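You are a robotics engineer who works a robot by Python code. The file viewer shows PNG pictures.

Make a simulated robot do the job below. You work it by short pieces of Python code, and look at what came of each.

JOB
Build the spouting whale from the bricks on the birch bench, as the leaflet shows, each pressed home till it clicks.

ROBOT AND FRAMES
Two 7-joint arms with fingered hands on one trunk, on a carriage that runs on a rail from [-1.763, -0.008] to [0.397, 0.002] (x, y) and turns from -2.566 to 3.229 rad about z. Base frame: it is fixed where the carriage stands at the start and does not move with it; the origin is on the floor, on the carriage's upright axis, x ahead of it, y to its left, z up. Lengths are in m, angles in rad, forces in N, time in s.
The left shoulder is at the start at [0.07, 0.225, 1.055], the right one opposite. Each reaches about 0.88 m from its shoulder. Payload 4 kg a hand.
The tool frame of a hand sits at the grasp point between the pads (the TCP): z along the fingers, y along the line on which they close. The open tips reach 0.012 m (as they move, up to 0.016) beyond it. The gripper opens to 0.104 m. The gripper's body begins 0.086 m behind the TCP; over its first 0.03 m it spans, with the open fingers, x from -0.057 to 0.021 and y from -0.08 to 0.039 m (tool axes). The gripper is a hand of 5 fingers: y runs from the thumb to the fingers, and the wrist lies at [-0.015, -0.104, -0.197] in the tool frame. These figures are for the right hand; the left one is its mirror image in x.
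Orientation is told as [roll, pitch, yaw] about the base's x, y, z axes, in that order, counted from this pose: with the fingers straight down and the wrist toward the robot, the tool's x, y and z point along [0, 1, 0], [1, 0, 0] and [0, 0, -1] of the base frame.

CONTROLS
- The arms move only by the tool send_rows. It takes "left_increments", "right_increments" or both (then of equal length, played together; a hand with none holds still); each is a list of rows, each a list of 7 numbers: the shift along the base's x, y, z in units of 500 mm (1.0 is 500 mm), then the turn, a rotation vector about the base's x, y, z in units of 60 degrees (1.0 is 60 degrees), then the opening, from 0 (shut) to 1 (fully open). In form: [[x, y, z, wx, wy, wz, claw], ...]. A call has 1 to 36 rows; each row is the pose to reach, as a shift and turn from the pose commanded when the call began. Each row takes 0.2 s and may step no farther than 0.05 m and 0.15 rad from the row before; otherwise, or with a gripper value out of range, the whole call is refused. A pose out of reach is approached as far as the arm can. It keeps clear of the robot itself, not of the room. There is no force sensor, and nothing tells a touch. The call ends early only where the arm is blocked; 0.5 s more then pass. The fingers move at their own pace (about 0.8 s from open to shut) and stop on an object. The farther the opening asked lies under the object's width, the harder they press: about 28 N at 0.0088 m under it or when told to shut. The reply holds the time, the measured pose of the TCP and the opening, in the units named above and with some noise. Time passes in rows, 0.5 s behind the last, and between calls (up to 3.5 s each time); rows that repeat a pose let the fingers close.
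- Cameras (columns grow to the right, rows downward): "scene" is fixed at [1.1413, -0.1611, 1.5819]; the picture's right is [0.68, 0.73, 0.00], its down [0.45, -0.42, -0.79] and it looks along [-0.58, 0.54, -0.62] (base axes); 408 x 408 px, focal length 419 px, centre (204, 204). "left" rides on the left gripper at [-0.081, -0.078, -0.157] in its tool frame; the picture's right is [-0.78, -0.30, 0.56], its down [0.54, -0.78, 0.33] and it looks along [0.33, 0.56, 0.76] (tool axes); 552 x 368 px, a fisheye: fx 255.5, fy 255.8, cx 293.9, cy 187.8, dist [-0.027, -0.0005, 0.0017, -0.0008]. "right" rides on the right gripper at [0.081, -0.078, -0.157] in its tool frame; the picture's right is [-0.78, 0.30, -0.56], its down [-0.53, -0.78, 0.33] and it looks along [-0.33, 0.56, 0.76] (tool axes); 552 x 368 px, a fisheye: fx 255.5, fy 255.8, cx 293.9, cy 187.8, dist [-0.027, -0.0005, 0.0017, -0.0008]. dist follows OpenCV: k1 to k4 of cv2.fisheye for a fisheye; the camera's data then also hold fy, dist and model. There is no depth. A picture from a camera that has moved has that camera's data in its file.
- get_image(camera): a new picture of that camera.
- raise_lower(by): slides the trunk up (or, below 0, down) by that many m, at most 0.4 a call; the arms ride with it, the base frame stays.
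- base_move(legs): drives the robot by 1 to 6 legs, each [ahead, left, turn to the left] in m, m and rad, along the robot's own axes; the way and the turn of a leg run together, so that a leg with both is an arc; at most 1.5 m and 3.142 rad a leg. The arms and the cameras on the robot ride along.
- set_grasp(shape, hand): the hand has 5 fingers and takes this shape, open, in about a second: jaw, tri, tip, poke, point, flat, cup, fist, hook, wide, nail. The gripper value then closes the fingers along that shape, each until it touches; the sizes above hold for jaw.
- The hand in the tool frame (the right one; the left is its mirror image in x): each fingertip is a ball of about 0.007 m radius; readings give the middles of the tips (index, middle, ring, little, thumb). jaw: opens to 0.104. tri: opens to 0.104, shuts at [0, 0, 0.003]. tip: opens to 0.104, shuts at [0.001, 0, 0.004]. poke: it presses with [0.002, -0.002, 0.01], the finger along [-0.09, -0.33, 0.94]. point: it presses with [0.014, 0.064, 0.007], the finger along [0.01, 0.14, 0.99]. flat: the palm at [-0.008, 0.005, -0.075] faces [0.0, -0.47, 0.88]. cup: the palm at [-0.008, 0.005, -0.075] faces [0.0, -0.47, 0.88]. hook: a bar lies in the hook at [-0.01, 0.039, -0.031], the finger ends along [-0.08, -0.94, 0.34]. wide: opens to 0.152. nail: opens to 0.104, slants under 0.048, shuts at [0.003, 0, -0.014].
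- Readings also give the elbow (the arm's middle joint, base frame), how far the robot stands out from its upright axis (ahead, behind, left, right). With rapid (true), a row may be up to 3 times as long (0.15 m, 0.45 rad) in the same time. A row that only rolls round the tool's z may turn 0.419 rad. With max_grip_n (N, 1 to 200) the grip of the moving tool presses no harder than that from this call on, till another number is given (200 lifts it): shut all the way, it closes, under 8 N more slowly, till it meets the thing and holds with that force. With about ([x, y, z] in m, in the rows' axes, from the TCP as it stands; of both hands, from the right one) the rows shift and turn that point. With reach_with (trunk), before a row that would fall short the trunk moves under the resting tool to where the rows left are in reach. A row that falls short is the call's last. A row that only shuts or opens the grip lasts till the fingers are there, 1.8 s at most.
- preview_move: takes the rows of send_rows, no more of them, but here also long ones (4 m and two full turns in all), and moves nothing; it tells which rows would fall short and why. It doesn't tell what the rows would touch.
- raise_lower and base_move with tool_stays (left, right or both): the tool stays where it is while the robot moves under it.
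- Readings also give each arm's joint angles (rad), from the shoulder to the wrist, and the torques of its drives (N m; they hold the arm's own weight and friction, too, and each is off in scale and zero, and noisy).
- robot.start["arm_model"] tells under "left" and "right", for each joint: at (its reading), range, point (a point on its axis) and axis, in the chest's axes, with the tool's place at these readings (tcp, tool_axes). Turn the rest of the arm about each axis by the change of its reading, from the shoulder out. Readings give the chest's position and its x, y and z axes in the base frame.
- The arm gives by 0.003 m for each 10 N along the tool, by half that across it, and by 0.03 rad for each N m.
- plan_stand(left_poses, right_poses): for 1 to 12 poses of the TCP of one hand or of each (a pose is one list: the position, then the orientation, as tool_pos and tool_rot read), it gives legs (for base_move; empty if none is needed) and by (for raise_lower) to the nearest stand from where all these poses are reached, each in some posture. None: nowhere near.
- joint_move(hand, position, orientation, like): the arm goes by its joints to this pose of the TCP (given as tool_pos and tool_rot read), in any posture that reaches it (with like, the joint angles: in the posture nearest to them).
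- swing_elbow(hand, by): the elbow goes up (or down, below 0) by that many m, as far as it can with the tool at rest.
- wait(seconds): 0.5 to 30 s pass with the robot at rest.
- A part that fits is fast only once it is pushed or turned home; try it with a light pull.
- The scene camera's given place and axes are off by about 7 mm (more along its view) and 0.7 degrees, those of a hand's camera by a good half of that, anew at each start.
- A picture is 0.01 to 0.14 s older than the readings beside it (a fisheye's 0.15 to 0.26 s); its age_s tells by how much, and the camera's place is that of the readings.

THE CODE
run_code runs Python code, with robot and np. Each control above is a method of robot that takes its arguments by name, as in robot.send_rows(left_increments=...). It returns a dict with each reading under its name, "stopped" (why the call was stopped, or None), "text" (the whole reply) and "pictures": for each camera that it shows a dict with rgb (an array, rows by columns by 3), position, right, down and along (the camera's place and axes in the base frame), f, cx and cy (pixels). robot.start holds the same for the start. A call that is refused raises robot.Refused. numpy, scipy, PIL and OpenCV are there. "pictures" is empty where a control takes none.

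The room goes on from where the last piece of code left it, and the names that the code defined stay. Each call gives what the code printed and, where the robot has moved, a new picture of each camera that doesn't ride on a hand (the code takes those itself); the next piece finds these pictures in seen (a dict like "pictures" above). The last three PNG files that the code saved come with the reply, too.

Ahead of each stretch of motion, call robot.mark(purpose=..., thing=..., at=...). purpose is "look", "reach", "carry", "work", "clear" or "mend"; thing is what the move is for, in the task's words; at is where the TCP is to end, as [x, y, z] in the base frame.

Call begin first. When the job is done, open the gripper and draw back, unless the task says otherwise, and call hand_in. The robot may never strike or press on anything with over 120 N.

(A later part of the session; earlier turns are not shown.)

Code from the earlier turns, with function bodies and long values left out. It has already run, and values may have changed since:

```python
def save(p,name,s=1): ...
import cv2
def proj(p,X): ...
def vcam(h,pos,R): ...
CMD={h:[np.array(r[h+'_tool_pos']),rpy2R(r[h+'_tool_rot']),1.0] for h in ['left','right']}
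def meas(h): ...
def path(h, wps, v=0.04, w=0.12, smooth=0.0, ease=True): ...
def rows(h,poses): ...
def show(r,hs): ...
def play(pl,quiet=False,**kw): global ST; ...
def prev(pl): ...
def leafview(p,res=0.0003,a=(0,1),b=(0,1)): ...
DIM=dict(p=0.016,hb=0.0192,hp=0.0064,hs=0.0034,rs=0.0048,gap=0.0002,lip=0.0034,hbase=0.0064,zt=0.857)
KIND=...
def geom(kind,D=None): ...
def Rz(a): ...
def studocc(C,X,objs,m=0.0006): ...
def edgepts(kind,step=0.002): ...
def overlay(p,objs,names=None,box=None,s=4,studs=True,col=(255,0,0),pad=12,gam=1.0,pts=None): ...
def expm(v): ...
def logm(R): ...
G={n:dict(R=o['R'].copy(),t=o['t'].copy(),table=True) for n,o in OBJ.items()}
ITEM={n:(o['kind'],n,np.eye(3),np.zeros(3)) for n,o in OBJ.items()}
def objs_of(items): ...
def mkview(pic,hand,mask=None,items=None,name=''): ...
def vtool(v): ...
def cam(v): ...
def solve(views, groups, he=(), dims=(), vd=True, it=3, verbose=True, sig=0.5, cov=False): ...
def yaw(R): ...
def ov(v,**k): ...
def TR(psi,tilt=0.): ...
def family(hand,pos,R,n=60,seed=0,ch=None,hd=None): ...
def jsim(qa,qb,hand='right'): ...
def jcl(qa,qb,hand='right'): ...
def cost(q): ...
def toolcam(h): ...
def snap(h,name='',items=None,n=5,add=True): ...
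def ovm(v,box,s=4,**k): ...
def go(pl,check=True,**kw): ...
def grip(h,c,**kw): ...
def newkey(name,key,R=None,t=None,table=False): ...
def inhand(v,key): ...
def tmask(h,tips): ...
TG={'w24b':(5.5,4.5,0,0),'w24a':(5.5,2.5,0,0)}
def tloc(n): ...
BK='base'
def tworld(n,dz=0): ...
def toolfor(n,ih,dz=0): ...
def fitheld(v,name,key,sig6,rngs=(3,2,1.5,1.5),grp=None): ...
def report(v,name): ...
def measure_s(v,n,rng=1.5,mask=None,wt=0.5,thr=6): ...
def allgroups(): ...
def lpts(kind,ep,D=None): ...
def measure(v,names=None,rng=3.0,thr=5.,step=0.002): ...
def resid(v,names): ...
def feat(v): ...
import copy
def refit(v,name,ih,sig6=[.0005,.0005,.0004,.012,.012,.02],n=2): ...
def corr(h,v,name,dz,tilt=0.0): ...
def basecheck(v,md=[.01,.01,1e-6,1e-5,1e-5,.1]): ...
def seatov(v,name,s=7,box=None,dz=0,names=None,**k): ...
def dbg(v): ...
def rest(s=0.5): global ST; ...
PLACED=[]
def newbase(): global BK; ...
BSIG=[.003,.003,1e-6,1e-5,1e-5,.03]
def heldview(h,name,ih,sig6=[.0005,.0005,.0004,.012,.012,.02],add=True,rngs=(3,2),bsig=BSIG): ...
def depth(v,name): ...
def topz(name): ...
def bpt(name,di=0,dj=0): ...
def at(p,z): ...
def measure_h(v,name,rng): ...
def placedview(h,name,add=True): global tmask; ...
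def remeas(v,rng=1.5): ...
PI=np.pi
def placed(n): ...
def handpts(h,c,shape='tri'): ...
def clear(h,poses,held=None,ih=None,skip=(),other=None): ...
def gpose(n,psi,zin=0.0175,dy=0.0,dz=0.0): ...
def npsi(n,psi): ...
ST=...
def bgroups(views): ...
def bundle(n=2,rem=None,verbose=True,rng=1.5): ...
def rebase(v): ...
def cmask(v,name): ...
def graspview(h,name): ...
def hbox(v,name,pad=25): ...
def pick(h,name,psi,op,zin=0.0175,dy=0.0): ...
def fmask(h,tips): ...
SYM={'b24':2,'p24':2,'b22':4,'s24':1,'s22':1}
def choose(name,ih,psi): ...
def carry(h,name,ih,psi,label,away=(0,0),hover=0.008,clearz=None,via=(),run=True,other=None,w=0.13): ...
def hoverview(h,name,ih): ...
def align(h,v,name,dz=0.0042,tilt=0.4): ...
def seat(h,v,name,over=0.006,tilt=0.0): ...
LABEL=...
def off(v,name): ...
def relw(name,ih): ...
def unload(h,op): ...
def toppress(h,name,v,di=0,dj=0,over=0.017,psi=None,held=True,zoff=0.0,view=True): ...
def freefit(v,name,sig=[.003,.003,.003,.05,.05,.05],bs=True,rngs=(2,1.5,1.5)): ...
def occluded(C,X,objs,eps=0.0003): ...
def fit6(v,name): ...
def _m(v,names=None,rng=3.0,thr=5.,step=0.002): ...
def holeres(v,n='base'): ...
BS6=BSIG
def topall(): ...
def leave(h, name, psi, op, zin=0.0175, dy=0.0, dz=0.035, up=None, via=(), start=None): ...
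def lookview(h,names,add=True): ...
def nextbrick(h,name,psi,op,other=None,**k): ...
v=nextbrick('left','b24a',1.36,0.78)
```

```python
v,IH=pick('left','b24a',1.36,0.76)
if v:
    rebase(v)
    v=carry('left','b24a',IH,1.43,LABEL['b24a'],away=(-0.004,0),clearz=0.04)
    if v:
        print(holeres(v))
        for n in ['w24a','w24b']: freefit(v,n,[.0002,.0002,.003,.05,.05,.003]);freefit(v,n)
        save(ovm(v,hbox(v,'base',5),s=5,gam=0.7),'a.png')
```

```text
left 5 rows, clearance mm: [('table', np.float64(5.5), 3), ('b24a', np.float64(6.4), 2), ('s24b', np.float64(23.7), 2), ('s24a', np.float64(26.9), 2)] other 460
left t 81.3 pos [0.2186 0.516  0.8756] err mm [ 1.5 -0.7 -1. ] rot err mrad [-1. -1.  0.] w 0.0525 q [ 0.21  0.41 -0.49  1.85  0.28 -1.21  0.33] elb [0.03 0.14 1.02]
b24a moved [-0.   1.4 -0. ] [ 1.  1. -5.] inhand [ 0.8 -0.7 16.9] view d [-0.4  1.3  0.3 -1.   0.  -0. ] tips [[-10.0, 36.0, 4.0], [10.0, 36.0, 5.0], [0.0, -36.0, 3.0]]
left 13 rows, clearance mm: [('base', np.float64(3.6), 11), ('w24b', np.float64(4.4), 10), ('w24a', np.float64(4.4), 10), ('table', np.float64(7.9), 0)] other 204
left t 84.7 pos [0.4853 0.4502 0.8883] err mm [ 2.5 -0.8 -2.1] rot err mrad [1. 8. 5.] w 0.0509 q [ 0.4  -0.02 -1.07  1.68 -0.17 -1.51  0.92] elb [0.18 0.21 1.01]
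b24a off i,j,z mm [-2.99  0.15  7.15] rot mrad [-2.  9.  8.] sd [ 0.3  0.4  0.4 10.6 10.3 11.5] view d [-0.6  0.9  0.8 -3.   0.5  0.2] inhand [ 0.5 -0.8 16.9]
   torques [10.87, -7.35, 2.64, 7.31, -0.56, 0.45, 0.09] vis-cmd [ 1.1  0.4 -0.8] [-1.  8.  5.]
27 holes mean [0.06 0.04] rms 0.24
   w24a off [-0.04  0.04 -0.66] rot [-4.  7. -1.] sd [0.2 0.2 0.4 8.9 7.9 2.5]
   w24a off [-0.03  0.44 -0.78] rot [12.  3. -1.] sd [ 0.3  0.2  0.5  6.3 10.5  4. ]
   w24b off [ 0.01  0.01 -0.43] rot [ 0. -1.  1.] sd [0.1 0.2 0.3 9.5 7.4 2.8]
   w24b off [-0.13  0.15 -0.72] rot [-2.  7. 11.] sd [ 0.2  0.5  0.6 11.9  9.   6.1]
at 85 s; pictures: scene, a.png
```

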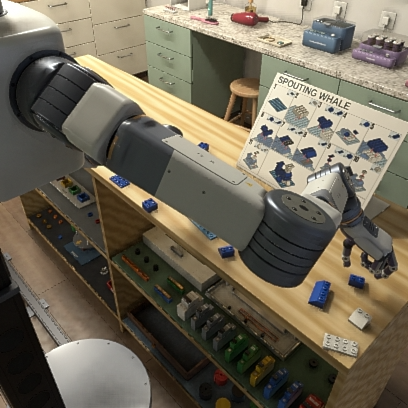

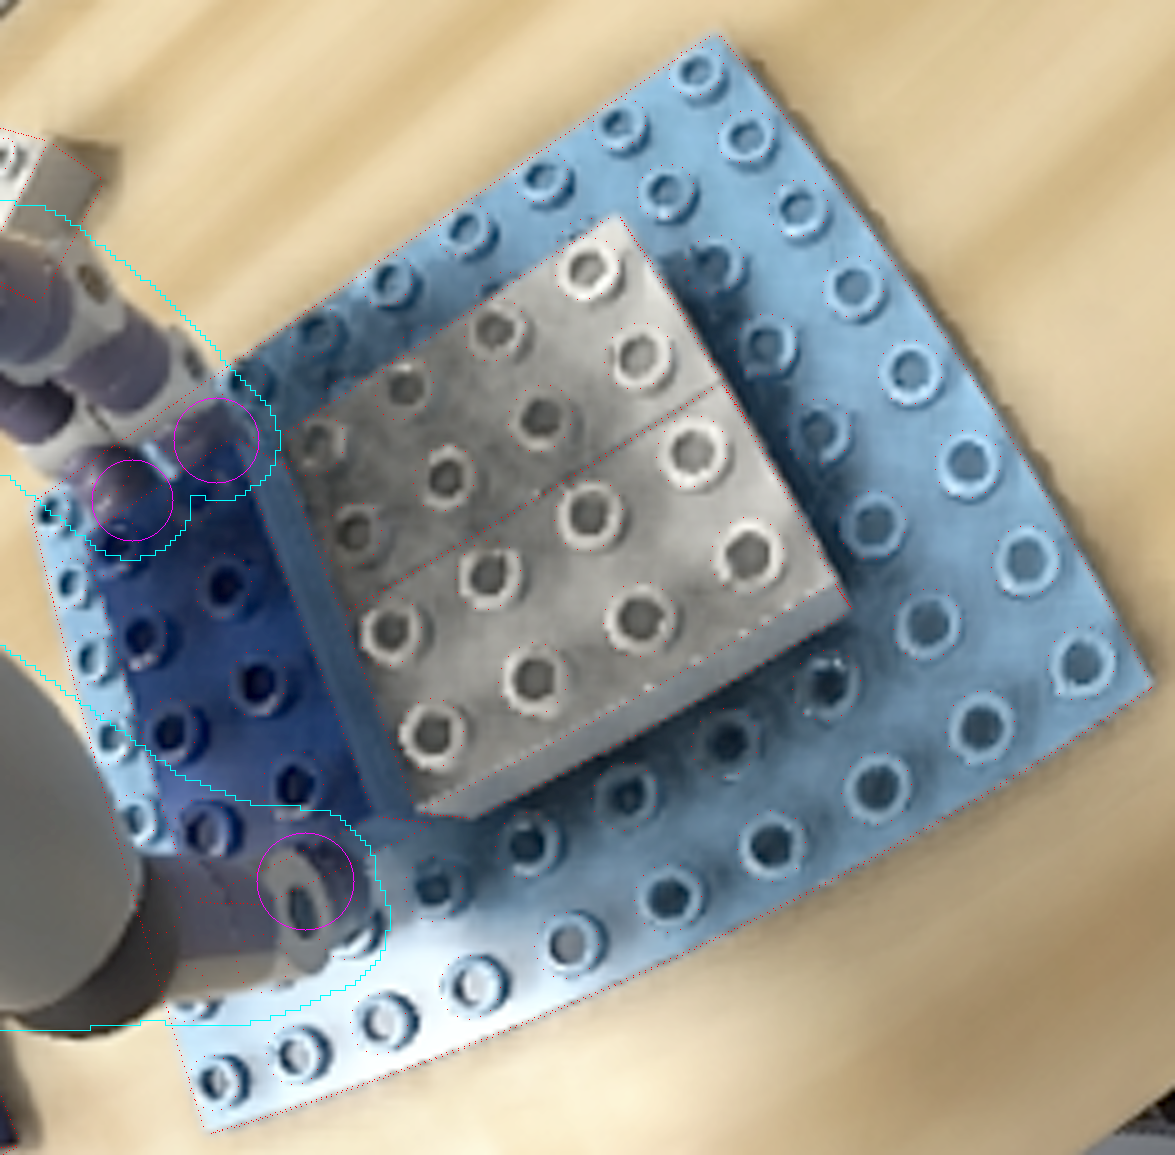

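```python
def remeas(v,rng=1.5):
    held=[n for n,it in v['items'].items() if it[1]==v.get('key')]
    measure(v,[n for n in v['items'] if n not in held],rng=rng)
    for n in held: measure_h(v,n,rng)
    ob=objs_of(v['items'])
    for n in v['items']:
        if n=='base' or np.linalg.norm(ob[n]['t']-v['pt'])<0.13:
            measure_s(v,n,min(rng,1.5),tmask(v['hand'],v['tips']) if (n in held and not v.get('full')) else None,wt=0.5 if n[0]=='w' or n=='base' else 0.35,thr=6 if n[0]=='w' or n=='base' else 0.7)
def zoom(v,name,pad=14,s=7,seat=False,names=None,gam=0.55):
    b=hbox(v,name,pad); pts=[m['m'] for m in v['meas'] if m['name']==name]
    a=cv2.resize(v['pic']['rgb'][b[1]:b[3],b[0]:b[2]],None,fx=s,fy=s,interpolation=cv2.INTER_CUBIC); a=(255*(a/255.)**gam).astype(np.uint8)
    names=names or [name]
    o=seatov(v,name,box=b,s=s,gam=gam,names=names) if seat else ov(v,box=b,s=s,gam=gam,names=names,pts=np.vstack(pts) if pts else None)
    return np.hstack([a,o])
refit(v,'b24a',IH,[.001,.001,.0004,.012,.012,.03]);print(holeres(v,'b24a'))
save(zoom(v,'b24a'),'a.png')
```

```text
b24a off i,j,z mm [-3.    0.04  7.13] rot mrad [ 0. 11.  9.] sd [0.3 0.3 0.4 8.2 8.8 7.3] view d [-0.6  0.9  0.8 -3.3  0.6  0.2] inhand [ 0.5 -0.9 16.9]
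6 holes mean [0.11 0.12] rms 0.28
at 85 s; pictures: a.png
```

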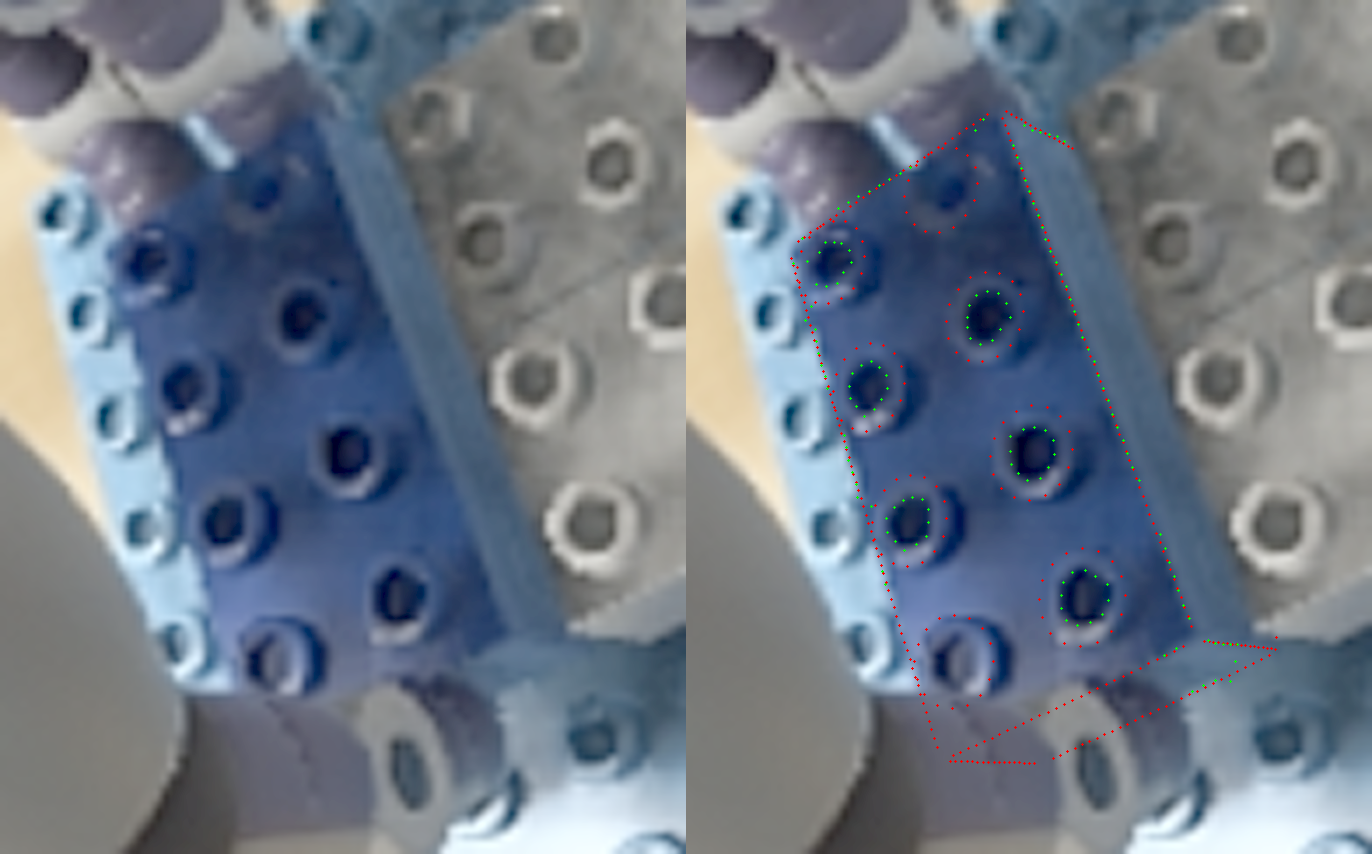

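```python
def pick(h,name,psi,op,zin=0.0175,dy=0.0,dx=0.0,**kw):
    p,R=gpose(name,npsi(name,psi),zin,dy); p=p+R@np.array([dx,0,0])
    pl=path(h,[(p+[0,0,0.02],R,op,0.025),(p,R,op,0.014)],smooth=0.6); pl+=[(p,R,op)]
    cl=clear(h,pl)
    if min(x for n,x in cl.items() if n!='table')<0.001: print('too close');return None,None
    if not go({h:pl+[(p,R,0.0)]*2},**kw): return None,None
    v,ih=graspview(h,name); rebase(v); return v,ih
def setdown(h,v,name,over=0.008,dz=0.0042):
    for i in range(3):
        e,a=off(v,name)
        if np.hypot(*e[:2])<1.25 and abs(a[2])<20: break
        v=align(h,v,name,dz)
    else: print('not aligned'); return v,False
    v=seat(h,v,name,over,tilt=0.4); e,a=off(v,name)
    return v,bool(np.hypot(*e[:2])<1.6 and e[2]<3.3)
v,ok=setdown('left',v,'b24a')
if ok:
    v=toppress('left','b24a',v,over=0.019)
save(zoom(v,'b24a',seat=True,names=['b24a','w24a','w24b']),'a.png')
```

```text
b24a off i,j,z mm [-0.21 -0.26  5.46] rot mrad [  2.   5. -16.] sd [ 0.3  0.4  0.4  9.7 10.5 11.1] view d [ 0.9  0.8  0.1 -1.5  0.2  0.5] inhand [ 0.8 -1.  16.9]
   torques [11.32, -7.58, 2.62, 7.26, -0.55, 0.43, 0.1] vis-cmd [-0.1 -0.3  1.2] [ 1. -3. -1.]
left t 87.6 pos [0.4875 0.45   0.8849] err mm [ 0.5 -0.9 10.5] rot err mrad [11. -7. -6.] w 0.0504 q [ 0.4  -0.02 -1.08  1.66 -0.17 -1.48  0.94] elb [0.18 0.21 1.01]
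   base moved [-0.3 -0.4 -0. ] [ 0.  0. -8.]
b24a off i,j,z mm [0.09 0.36 2.55] rot mrad [14. -1. -4.] sd [ 0.6  0.7  0.9 15.  17.4 12.3] view d [-0.3  1.  -0.9 -2.3  0.2  1.9] inhand [ 1.2 -1.2 16.1]
   torques [4.71, -2.35, 0.47, 1.25, 0.6, -0.49, -0.01] vis-cmd [0.2 0.2 9.8] [ 9. -5. -4.]
   depth: centre 2.62 corners {(16, -32): 2.4, (-16, -32): 2.6, (16, 32): 2.6, (-16, 32): 2.8} sd [ 0.3  8.2 10.6]
left t 94.3 pos [0.485  0.4477 0.8971] err mm [-0.9 -2.1 16. ] rot err mrad [20. -4. -4.] w 0.0 q [ 0.4  -0.03 -1.07  1.69 -0.18 -1.5   0.92] elb [0.18 0.2  1.01]
   tips [[-8.0, -2.0, 2.0], [10.0, 0.0, 2.0], [2.0, -2.0, 1.0]] force ~53 N
   base moved [-1.5 -1.5 -0. ] [ 0.  0. 16.]
b24a off i,j,z mm [0.94 0.01 0.81] rot mrad [-0.  7. -1.] sd [ 0.9  0.5  1.1 15.7 22.8 13.4] view d [ 0.2  1.   0.  -2.2 -0.4 -0.3] inhand [ 0.5 -1.4 30.6]
   depth: centre 0.39 corners {(16, -32): -0.1, (-16, -32): 1.0, (16, 32): -0.2, (-16, 32): 0.9} sd [ 0.5 10.1 10.9]
   torques [0.1, 0.93, -0.77, -3.86, 1.46, -0.46, 0.1] vis-cmd [-0.2 -1.3 15.8] [18. -5. -4.]
at 94 s; pictures: scene, a.png
```

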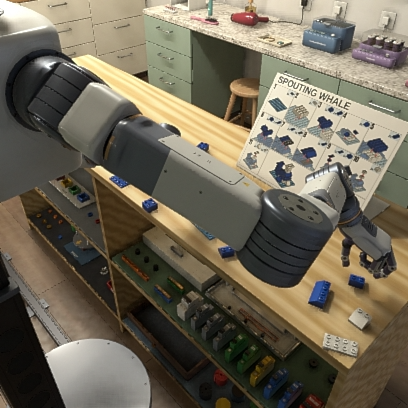

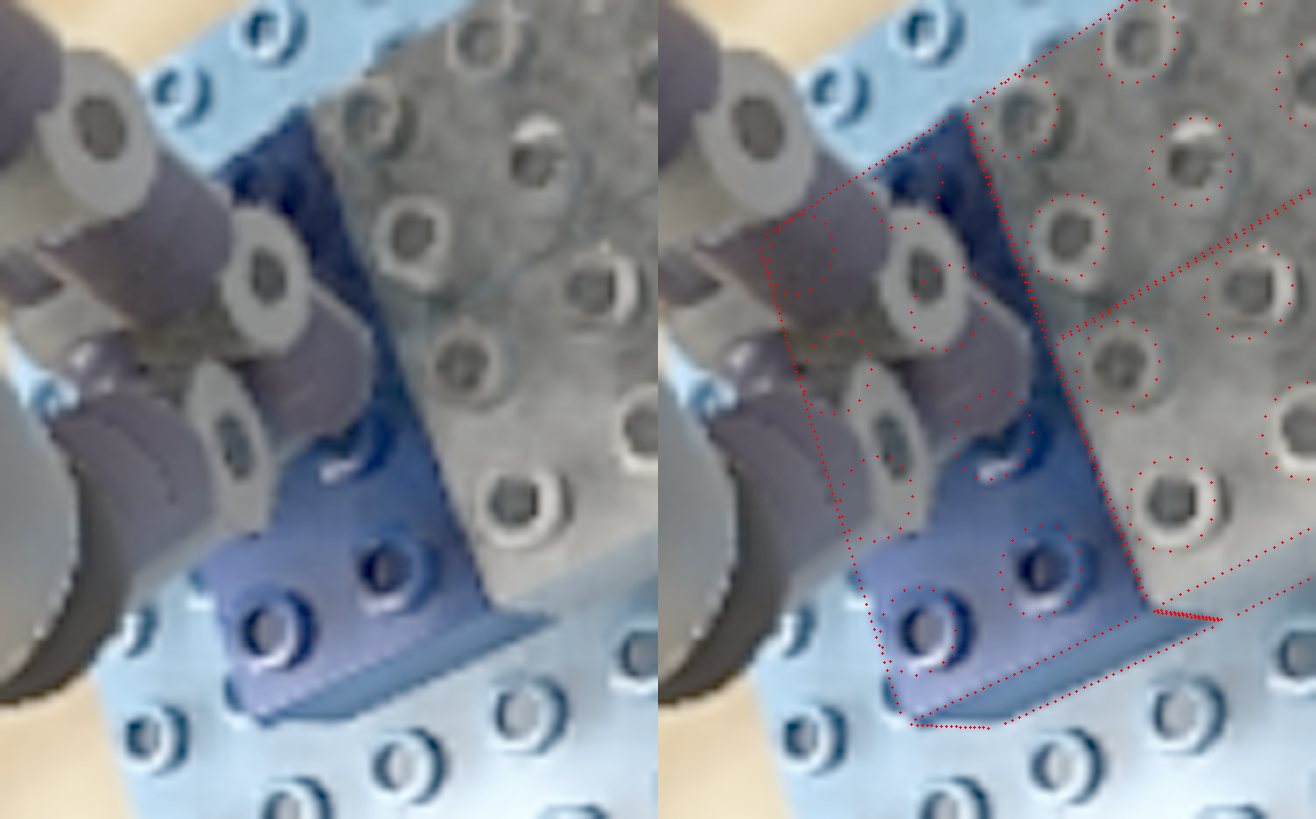

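```python
placed('b24a')
SHAPE={'left':'tri','right':'tri'}
def nextbrick(h,name,psi,op,other=None,shape=None,**k):
    global ST
    pl=leave(h,name,psi,op,**k); c=CMD[h]; CMD[h]=list(pl[1]); cl=clear(h,pl[2:],other=other); CMD[h]=c
    if min(cl.values())<0.0005: print('not run'); return None
    robot.mark(purpose="reach",thing=LABEL[name],at=list(gpose(name,npsi(name,psi))[0]))
    oh='left' if h=='right' else 'right'
    if not go({h:pl,**({oh:other} if other else {})},quiet=True): return None
    if shape: ST=robot.set_grasp(shape=shape,hand=h);CMD[h][2]=1.0;SHAPE[h]=shape;print(ST[h+'_fingertips'])
    else: rest()
    show(ST,[h]); return lookview(h,[name])
v=nextbrick('left','b22b',1.5,0.8,shape='tip')
if v:
    for n in ['w24a','w24b','b24a']: freefit(v,n,[.0002,.0002,.003,.05,.05,.003])
    save(v['pic'],'k.png',2);save(ov(v,names=['w24a','w24b','b24a'],s=10,gam=0.7),'a.png')
```

```text
left 8 rows, clearance mm: [('b24a', np.float64(3.7), 0), ('w24b', np.float64(5.5), 0), ('w24a', np.float64(8.3), 0), ('b24b', np.float64(22.5), 5)] other 201
[[-0.0003, 0.0553, 0.0039], [0.0085, -0.0036, -0.0456], [0.0255, -0.007, -0.0556], [0.0367, -0.0081, -0.0618], [-0.0003, -0.06, 0.0017]]
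left t 97.5 pos [0.3798 0.3375 0.9098] err mm [-3.  -1.3 -1.8] rot err mrad [-1. -2. -4.] w 0.0997 q [ 0.18  0.29 -1.13  2.21 -0.26 -1.68  0.98] elb [0.08 0.13 0.99]
view d [ 0.   1.   0.  -1.6 -1.  -0.2] base moved [-0.   1.6] -2 {'b22b': ([0.1, 0.2], 1)}
   w24a off [ 0.06 -0.05 -0.34] rot [-10.  -1.  -0.] sd [ 0.2  0.2  0.3 10.1  7.8  2.9]
   w24b off [-0.04 -0.   -0.08] rot [-5.  1. -0.] sd [ 0.2  0.2  0.3 40.8 12.7  3. ]
   b24a off [ 0.11 -0.02  0.24] rot [ 6. 13.  0.] sd [ 0.2  0.2  0.4  9.  12.3  2.6]
at 98 s; pictures: scene, k.png, a.png
```

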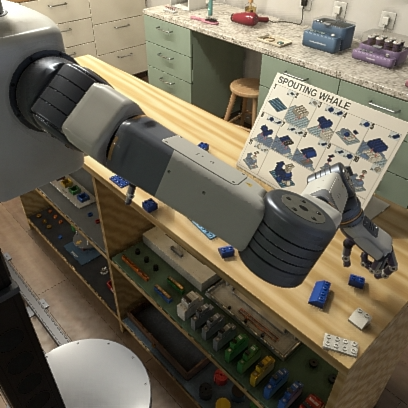

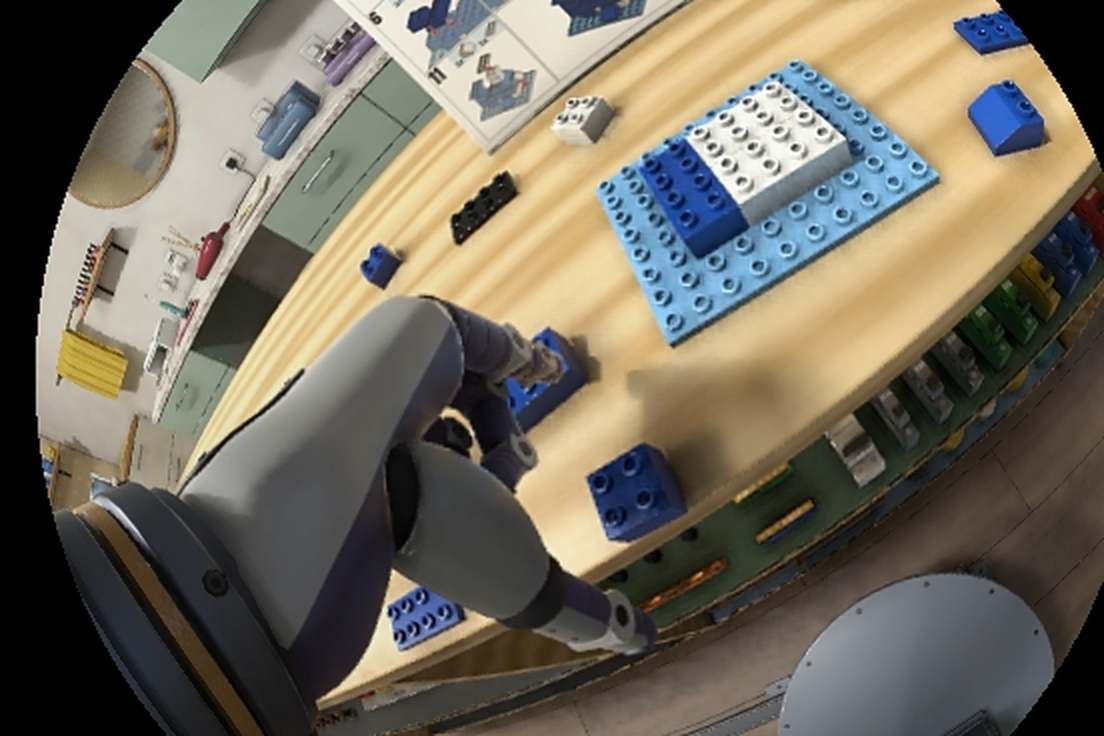

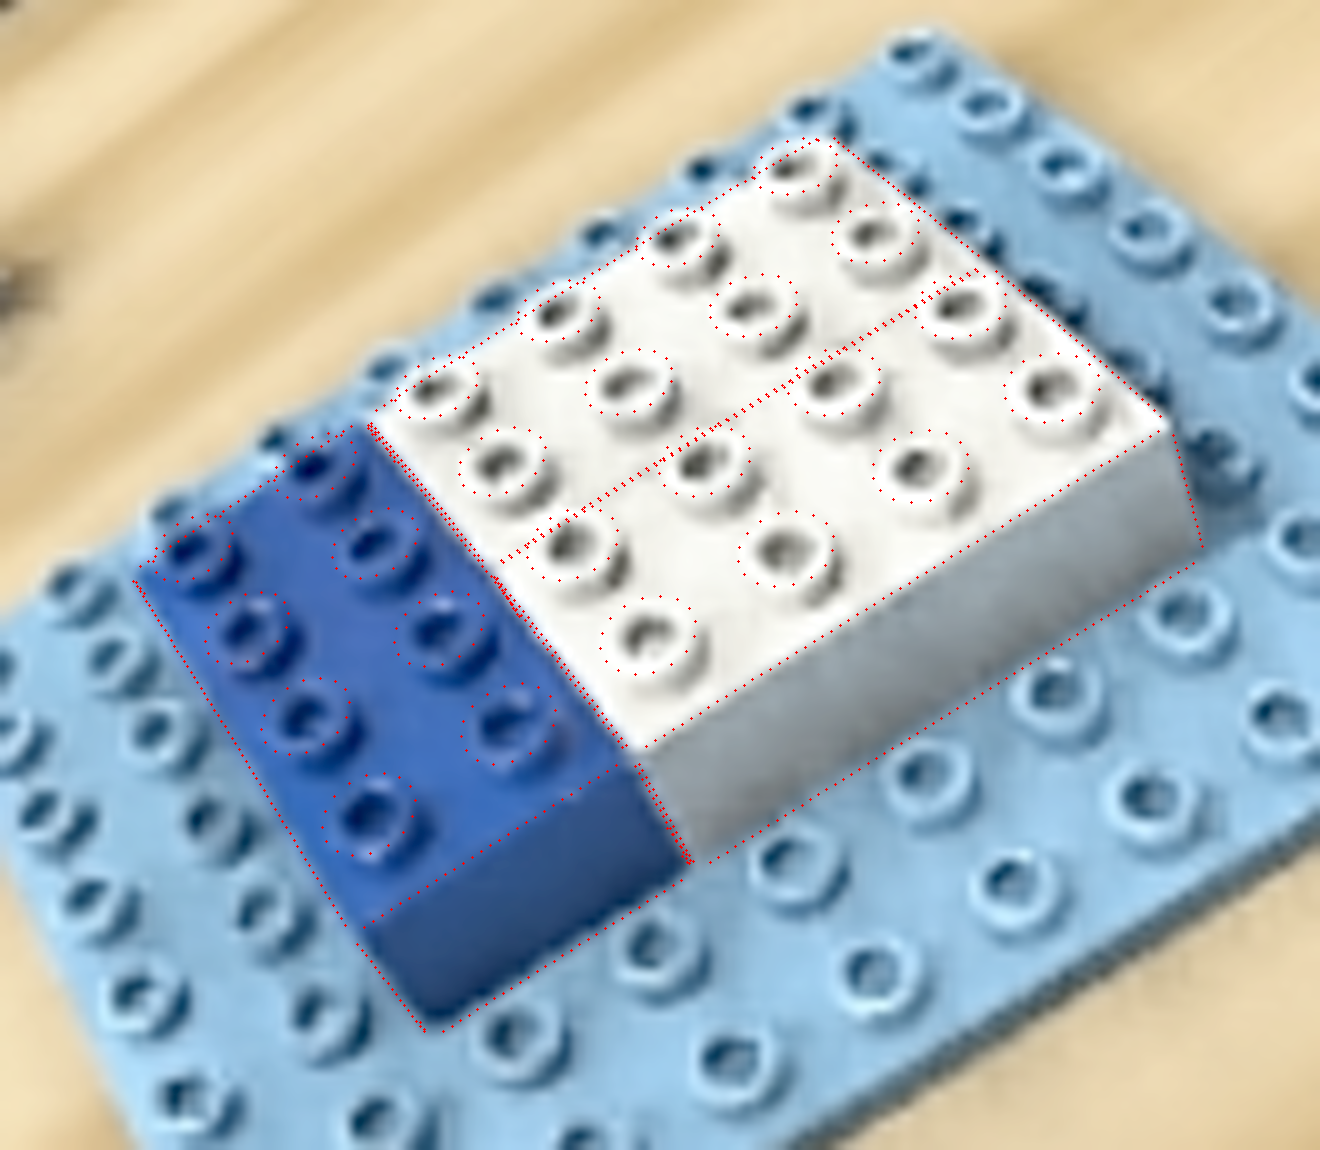

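```python
_hp=handpts
def handpts(h,c):
    H=_hp(h,c)
    if SHAPE[h]!='tri':
        sx=1 if h=='right' else -1
        H[0,0]=0;H[1,0]=sx*0.002;H[2,0]=sx*0.004
        H[4]=[-sx*0.009,-0.004,-0.046,0.008];H[5]=[-sx*0.01,0.015,-0.032,0.009];H[6]=[-sx*0.01,0.035,-0.045,0.01]
    return H
v,IH=pick('left','b22b',1.5,0.46)
if v:
    a=zoom(v,'b22b',s=6)
    v=carry('left','b22b',IH,1.43,LABEL['b22b'],away=(-0.004,0),clearz=0.03)
    if v: b=zoom(v,'b22b',s=6); save(b,'b.png')
    save(a,'a.png')
```

```text
left 6 rows, clearance mm: [('table', np.float64(5.5), 4), ('b22b', np.float64(6.3), 4), ('b24b', np.float64(16.6), 0), ('base', np.float64(40.0), 4)] other 335
left t 100.4 pos [0.3843 0.3379 0.8777] err mm [ 1.4 -1.1  1.1] rot err mrad [4. 6. 3.] w 0.0254 q [ 0.15  0.3  -1.14  2.13 -0.3  -1.59  1.02] elb [0.08 0.12 0.99]
b22b moved [0.  1.3 0. ] [ -0.   1. -66.] inhand [ 0.3 -0.6 19.2] view d [-0.4  0.6  0.2 -1.8 -1.5  0. ] tips [[-2.0, 20.0, 3.0], [9.0, -4.0, -56.0], [0.0, -20.0, 2.0]]
left 9 rows, clearance mm: [('base', np.float64(3.6), 7), ('b24a', np.float64(4.4), 7), ('table', np.float64(10.1), 0), ('b24b', np.float64(16.2), 3)] other 228
left t 102.8 pos [0.4494 0.4521 0.8941] err mm [ 0.3 -2.6  1.4] rot err mrad [ 3. -2. -0.] w 0.0252 q [ 0.38  0.05 -1.04  1.76 -0.18 -1.54  0.94] elb [0.16 0.2  1.  ]
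b22b off i,j,z mm [-3.44 -0.97  8.83] rot mrad [ 2. -5. 37.] sd [ 0.4  0.4  0.4 11.2 10.6 17.1] view d [-0.   1.2 -0.1 -2.4 -2.8 -1.2] inhand [ 0.2 -0.6 19.2]
   torques [10.24, -5.45, 2.83, 7.23, -0.56, 0.4, 0.1] vis-cmd [ 0.  -1.2  0.8] [ 1. -4. -2.]
at 103 s; pictures: scene, b.png, a.png
```

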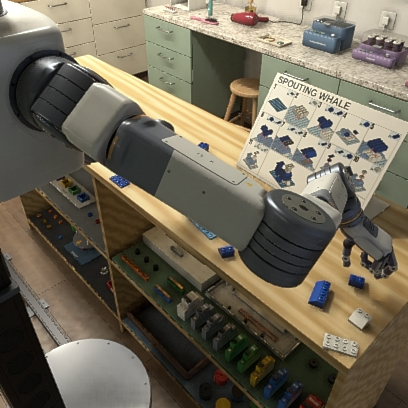

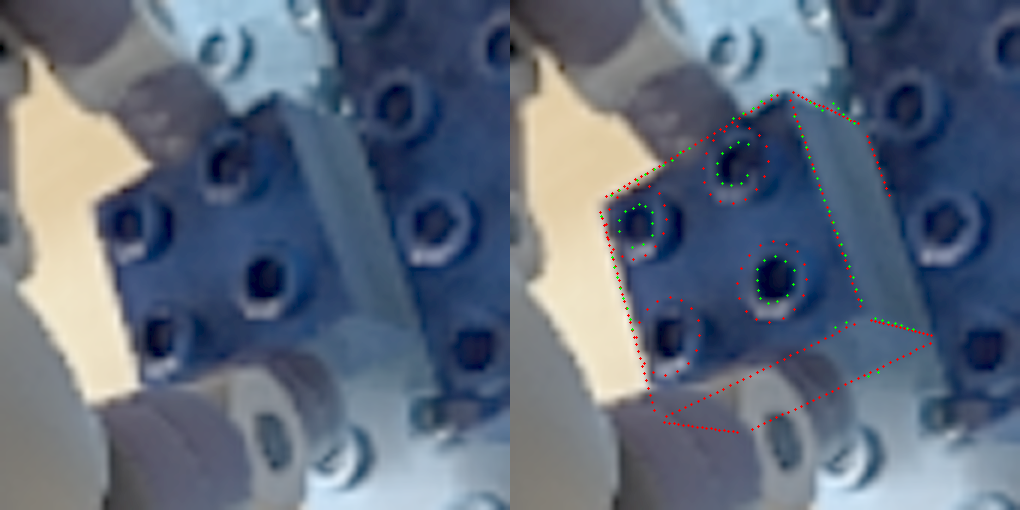

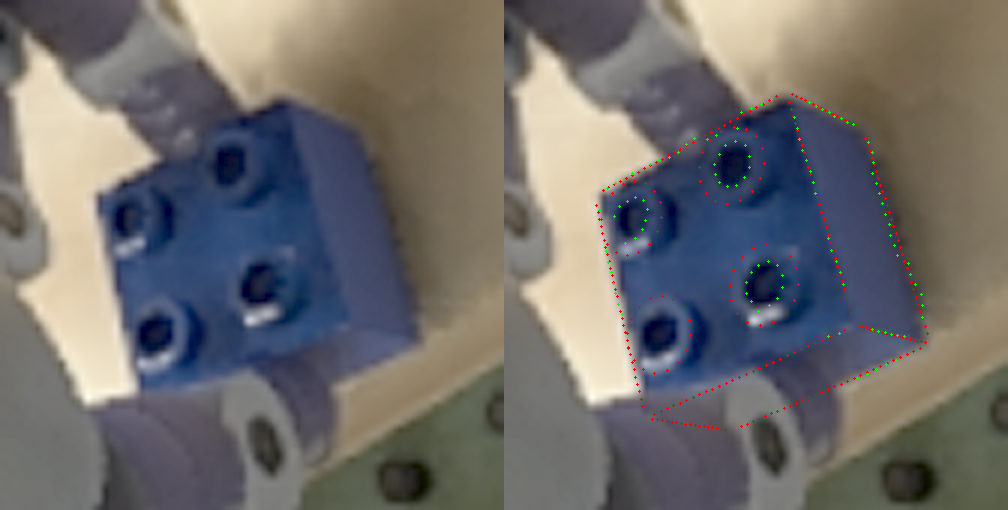

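```python
def hoverview(h,name,ih):
    v=heldview(h,name,ih,sig6=[.001,.001,.0004,.015,.015,.08]); report(v,name); dbg(v); rebase(v); return v
refit(v,'b22b',inhand(v,v['key']),[.001,.001,.0004,.02,.02,.1],3)
v,ok=setdown('left',v,'b22b',over=0.009)
print(ok,ST['left_fingertips'])
save(zoom(v,'b22b',seat=True,names=['b22b','b24a']),'a.png')
```

```text
b22b off i,j,z mm [-3.4  -0.93  8.82] rot mrad [ 5. -3. 59.] sd [ 0.3  0.3  0.4 15.1 12.3 13.7] view d [-0.   1.2 -0.1 -2.5 -2.9 -1.2] inhand [ 0.2 -0.6 19.2]
   base moved [ 0.9  0.  -0. ] [0. 0. 1.]
b22b off i,j,z mm [0.05 0.28 3.68] rot mrad [ 7. -2.  3.] sd [ 0.4  0.4  0.4 13.5 13.2 20.5] view d [-0.7  0.4  0.  -2.3 -1.6  0.3] inhand [ 0.3 -0.6 19.2]
   torques [10.61, -6.14, 2.85, 7.27, -0.51, 0.45, 0.12] vis-cmd [ 1.   0.2 -0.5] [ 2. -2.  6.]
left t 105.7 pos [0.4535 0.4536 0.8828] err mm [-0.1 -0.4  7.1] rot err mrad [ 7.  0. -5.] w 0.0254 q [ 0.39  0.06 -1.05  1.74 -0.15 -1.47  0.91] elb [0.16 0.2  1.  ]
b22b off i,j,z mm [-0.05  0.41 -0.14] rot mrad [11. -4. -4.] sd [ 0.6  0.7  1.  21.8 20.1 18.9] view d [-0.2  1.2  0.4 -2.7 -1.2 -0.4] inhand [ 0.5 -0.4 18. ]
   torques [4.53, -2.14, 0.39, 1.32, 0.63, -0.37, 0.0] vis-cmd [0.2 0.  7.6] [ 5. -0. -7.]
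   depth: centre 0.20 corners {(-16, -16): 0.3, (-16, 16): 0.2, (16, -16): 0.2, (16, 16): 0.1} sd [ 0.3 15.8 13.4]
True [[0.0002, 0.0201, 0.0032], [0.0077, -0.0031, -0.058], [0.025, -0.0041, -0.0651], [0.0367, -0.0051, -0.07], [-0.0003, -0.02, 0.0021]]
at 106 s; pictures: scene, a.png
```

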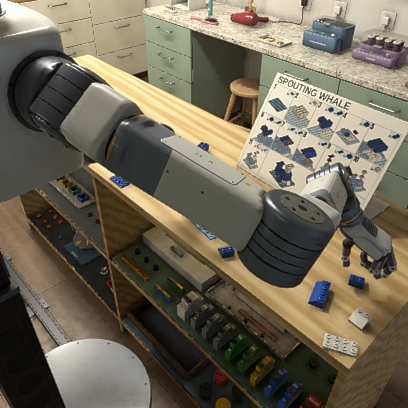

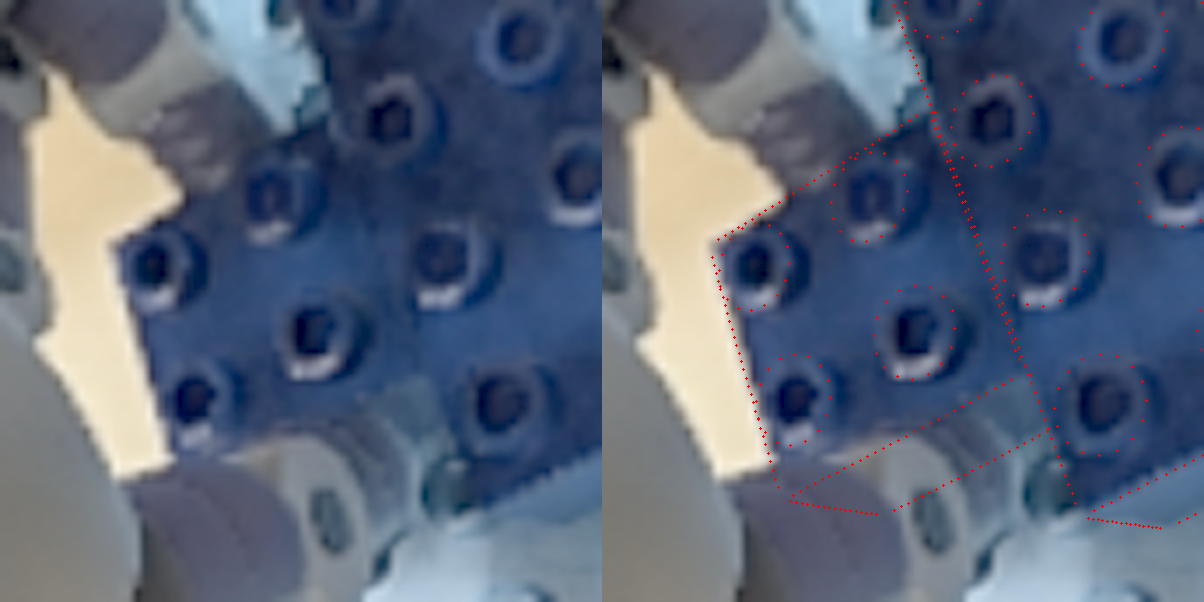

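```python
c=CMD['left'];z0=meas('left')[0][2]
robot.mark(purpose="work",thing=LABEL['b22b'],at=list(at(c[0],z0)))
play({'left':[(at(c[0],z0-0.0105),c[1],0),(at(c[0],z0-0.0105),c[1],0),(at(c[0],z0-0.003),c[1],0),(at(c[0],z0+0.002),c[1],0),(at(c[0],z0+0.004),c[1],0)]},quiet=True);rest();show(ST,['left'])
BKold=BK
u=heldview('left','b22b',inhand(v,v['key']),sig6=[.001,.001,.002,.03,.03,.03],bsig=[.003,.003,.003,.05,.05,.03]);report(u,'b22b');dbg(u);depth(u,'b22b')
print(G[BK]['t']-G[BKold]['t'],logm(G[BK]['R']@G[BKold]['R'].T))
```

```text
left t 107.6 pos [0.4545 0.4534 0.8867] err mm [ 0.9 -0.6 -0.1] rot err mrad [-2.  6. -6.] w 0.0252 q [ 0.4   0.06 -1.06  1.74 -0.14 -1.5   0.91] elb [0.15 0.2  1.  ]
   base moved [-0.   0.   1.5] [-2. 21.  3.]
b22b off i,j,z mm [ 0.12  0.36 -0.11] rot mrad [ 15. -11.  -4.] sd [ 0.6  0.7  1.  21.7 20.7 18.1] view d [ 0.3  1.1  0.6 -0.8 -0.6  0.7] inhand [ 0.2 -0.6 18.9]
   torques [11.31, -6.2, 3.08, 7.17, -0.56, 0.47, 0.1] vis-cmd [0.4 0.2 0.3] [-2.  6. -6.]
   depth: centre 0.07 corners {(-16, -16): 0.5, (-16, 16): 0.4, (16, -16): -0.3, (16, 16): -0.4} sd [ 0.3 15.1 14. ]
[-0.      0.      0.0015] [-0.002   0.0207  0.0029]
at 108 s; pictures: scene
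```

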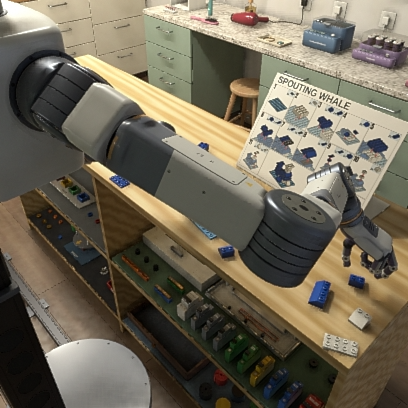

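```python
G[BK]=copy.deepcopy(G[BKold]);placed('b22b')
c=CMD['left'];op=0.40
st=[(at(c[0],z0+0.0005),c[1],0),(at(c[0],z0+0.0005),c[1],op),(at(c[0],z0+0.0005),c[1],op),(at(c[0],z0+0.012),c[1],op)]
def nextbrick(h,name,psi,op,other=None,shape=None,**k):
    global ST
    pl=leave(h,name,psi,op,**k); c=CMD[h]; n0=len(k['start'])-1 if k.get('start') else 1; CMD[h]=list(pl[n0]); cl=clear(h,pl[n0+1:],other=other); CMD[h]=c
    if min(cl.values())<0.0005: print('not run'); return None
    robot.mark(purpose="reach",thing=LABEL[name],at=list(gpose(name,npsi(name,psi))[0]))
    oh='left' if h=='right' else 'right'
    if not go({h:pl,**({oh:other} if other else {})},quiet=True): return None
    if shape: ST=robot.set_grasp(shape=shape,hand=h);CMD[h][2]=1.0;SHAPE[h]=shape;print(ST[h+'_fingertips'])
    else: rest()
    show(ST,[h]); return lookview(h,[name])
v=nextbrick('left','s22a',1.12,0.5,start=st,dy=0.001,zin=0.0165)
if v:
    for n in ['b24a','b22b']: freefit(v,n,[.0002,.0002,.003,.05,.05,.003])
    save(v['pic'],'k.png',2)
```

```text
left 9 rows, clearance mm: [('b22b', np.float64(5.4), 0), ('b24a', np.float64(8.3), 0), ('base', np.float64(16.5), 0), ('w24b', np.float64(18.0), 2)] other 132
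NOT RUN: left hand would fall short: row 11, 12, 13 (row 11: the arm would meet the robot's body; short by 0.008 m and 0.0 rad; the last pose is in reach with the trunk moved by -0.05 m; with reach_with the robot looks for a place from which the rows are in reach)
left fingertips at the last pose, as now bent (base frame): [[0.655, 0.389, 0.907], [0.638, 0.371, 0.968], [0.622, 0.377, 0.975], [0.611, 0.382, 0.98], [0.639, 0.352, 0.908]]
at 108 s; pictures: scene
```

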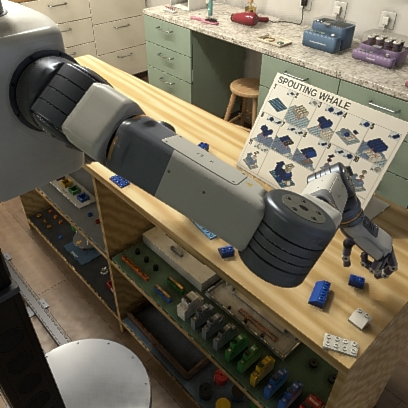

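```python
TILT={'left':0.,'right':0.}
for t in (-0.1,-0.2,-0.3):
    p,R=gpose('s22a',npsi('s22a',1.12),0.0165,0.001); R=R@expm([0,t,0]); q=bpt('s22a')+[0,0,0.0165]; Rq=TR(-0.14,t)
    c=CMD['left']; pl=path('left',[(c[0]+[0,0,0.04],c[1],0.4),(p+[0,0,0.035],R,0.5),(p,R,0.5),(p+[0,0,0.05],R,0),(q+[0,0,0.04],Rq,0),(q-[0,0,0.01],Rq,0)],v=0.045,w=0.14)
    print(t,len(pl),robot.preview_move(left_increments=rows('left',pl))['text'][:330])
```

```text
-0.1 19 every row is in reach
left fingertips at the last pose, as now bent (base frame): [[0.558, 0.487, 0.869], [0.538, 0.504, 0.929], [0.538, 0.522, 0.934], [0.54, 0.534, 0.938], [0.519, 0.492, 0.87]]
-0.2 19 every row is in reach
left fingertips at the last pose, as now bent (base frame): [[0.558, 0.487, 0.869], [0.538, 0.51, 0.927], [0.539, 0.528, 0.931], [0.541, 0.541, 0.933], [0.519, 0.492, 0.87]]
-0.3 19 every row is in reach
left fingertips at the last pose, as now bent (base frame): [[0.558, 0.487, 0.869], [0.539, 0.515, 0.925], [0.54, 0.534, 0.927], [0.542, 0.547, 0.928], [0.519, 0.492, 0.87]]
at 108 s; pictures: scene
```

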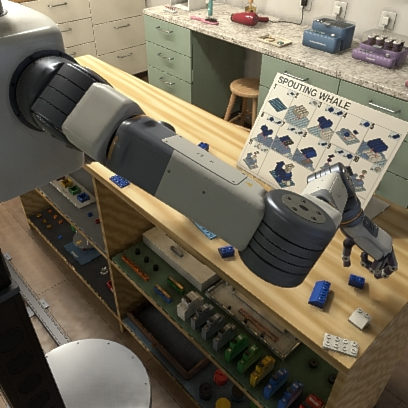

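```python
LEAN={'s22a':-0.15}
def gpose(n,psi,zin=0.0175,dy=0.0,dz=0.0):
    g=G[ITEM[n][1]]; R=TR(psi,LEAN.get(n,0.))
    return g['t']+g['R']@np.array([0,dy,0])+[0,0,zin-0.004+dz]+R@np.array([0,0.001,-0.004]),R
def choose(name,ih,psi):
    i,j,z,a=TG[name]; n=SYM[ITEM[name][0]]; best=None
    for k in range(n):
        TG[name]=(i,j,z,a+k*2*PI/n); R=toolfor(name,ih)[1]; e=np.linalg.norm(logm(R@TR(psi,LEAN.get(name,0.)).T))
        if best is None or e<best[0]: best=(e,TG[name])
    TG[name]=best[1]; assert best[0]<0.25,best
v=nextbrick('left','s22a',1.12,0.5,start=st,dy=0.001,zin=0.0165)
if v:
    for n in ['b24a','b22b']: freefit(v,n,[.0002,.0002,.003,.05,.05,.003])
    save(v['pic'],'k.png',2)
```

```text
left 9 rows, clearance mm: [('b22b', np.float64(5.4), 0), ('b24a', np.float64(8.3), 0), ('base', np.float64(16.5), 0), ('w24b', np.float64(17.8), 3)] other 144
left t 111.5 pos [0.6454 0.3712 0.9102] err mm [-0.4  0.6 -0.3] rot err mrad [ 3.  2. -2.] w 0.0513 q [ 0.75 -0.21 -1.52  1.51  0.2  -1.34  1.24] elb [0.24 0.29 1.07]
view d [-0.2  1.1 -0.4 -1.6 -1.  -0.1] base moved [1.1 1.2] 12 {'s22a': ([0.1, -0.0], 4)}
   b24a off [-0.27 -0.23 -0.08] rot [ 1. -3.  4.] sd [ 0.2  0.2  1.5 44.3 39.1  3. ]
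   b22b off [-0.02  0.03  0.  ] rot [ 0.  0. -1.] sd [ 0.2  0.2  3.  50.  50.   3. ]
at 111 s; pictures: scene, k.png
```

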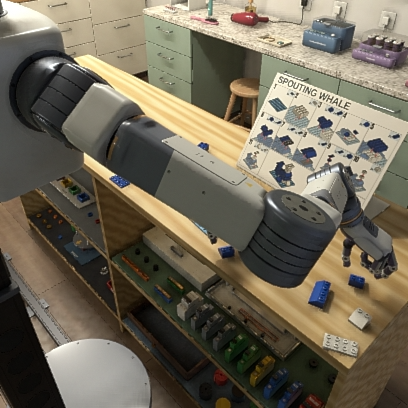

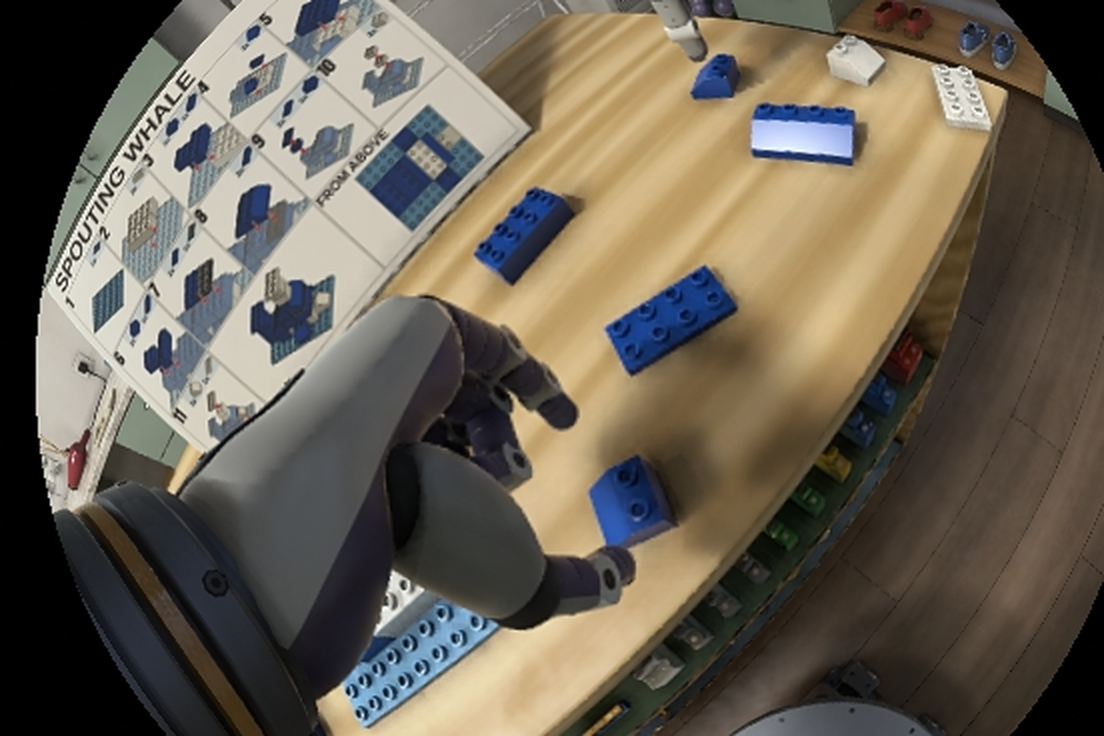

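```python
v,IH=pick('left','s22a',1.12,0.46,zin=0.017,dy=0.0015)
if v:
    a=zoom(v,'s22a',s=6)
    v=carry('left','s22a',IH,-0.14,LABEL['s22a'],away=(0,0.004),clearz=0.042)
    if v: b=zoom(v,'s22a',s=6,pad=25); save(b,'b.png');print(holeres(v))
    save(a,'a.png')
```

```text
left 5 rows, clearance mm: [('table', np.float64(5.0), 4), ('s22a', np.float64(6.8), 2), ('bp_b', np.float64(29.9), 3), ('base', np.float64(39.2), 4)] other 145
left t 114.5 pos [0.6466 0.3672 0.8763] err mm [ 0.3 -3.1  0.3] rot err mrad [ 3.  2. -6.] w 0.0226 q [ 0.7  -0.21 -1.56  1.44  0.15 -1.26  1.26] elb [0.24 0.28 1.07]
s22a moved [-1.  -2.7 -0. ] [ -0.  -0. -51.] inhand [ 4.8 -2.1 15.8] view d [ 0.4  1.  -0.4 -1.7 -0.8  0.3] tips [[-1.0, 18.0, 4.0], [9.0, -4.0, -54.0], [-0.0, -22.0, 3.0]]
left 15 rows, clearance mm: [('base', np.float64(3.6), 13), ('w24b', np.float64(4.3), 12), ('table', np.float64(7.9), 0), ('w24a', np.float64(11.5), 7)] other 148
left t 118.1 pos [0.5419 0.4925 0.8902] err mm [ 0.8 -1.4  0.4] rot err mrad [-5.  4.  7.] w 0.0222 q [ 1.07 -0.04 -1.48  0.98  1.66 -0.98 -0.79] elb [0.18 0.36 1.15]
   base moved [-0.6 -0.1  0. ] [ 0. -0.  1.]
s22a off i,j,z mm [1.43 2.18 8.97] rot mrad [-1.  2. 49.] sd [ 0.4  0.4  0.4 12.2 13.5 23.8] view d [ 0.2 -0.6  0.2 -1.6  2.  -0.1] inhand [ 4.8 -2.4 15.8]
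   torques [19.28, -3.82, 6.13, 3.97, 0.46, 0.34, 0.13] vis-cmd [ 0.9 -2.1  1. ] [-6.  6.  7.]
34 holes mean [0.06 0.07] rms 0.21
at 118 s; pictures: scene, b.png, a.png
```

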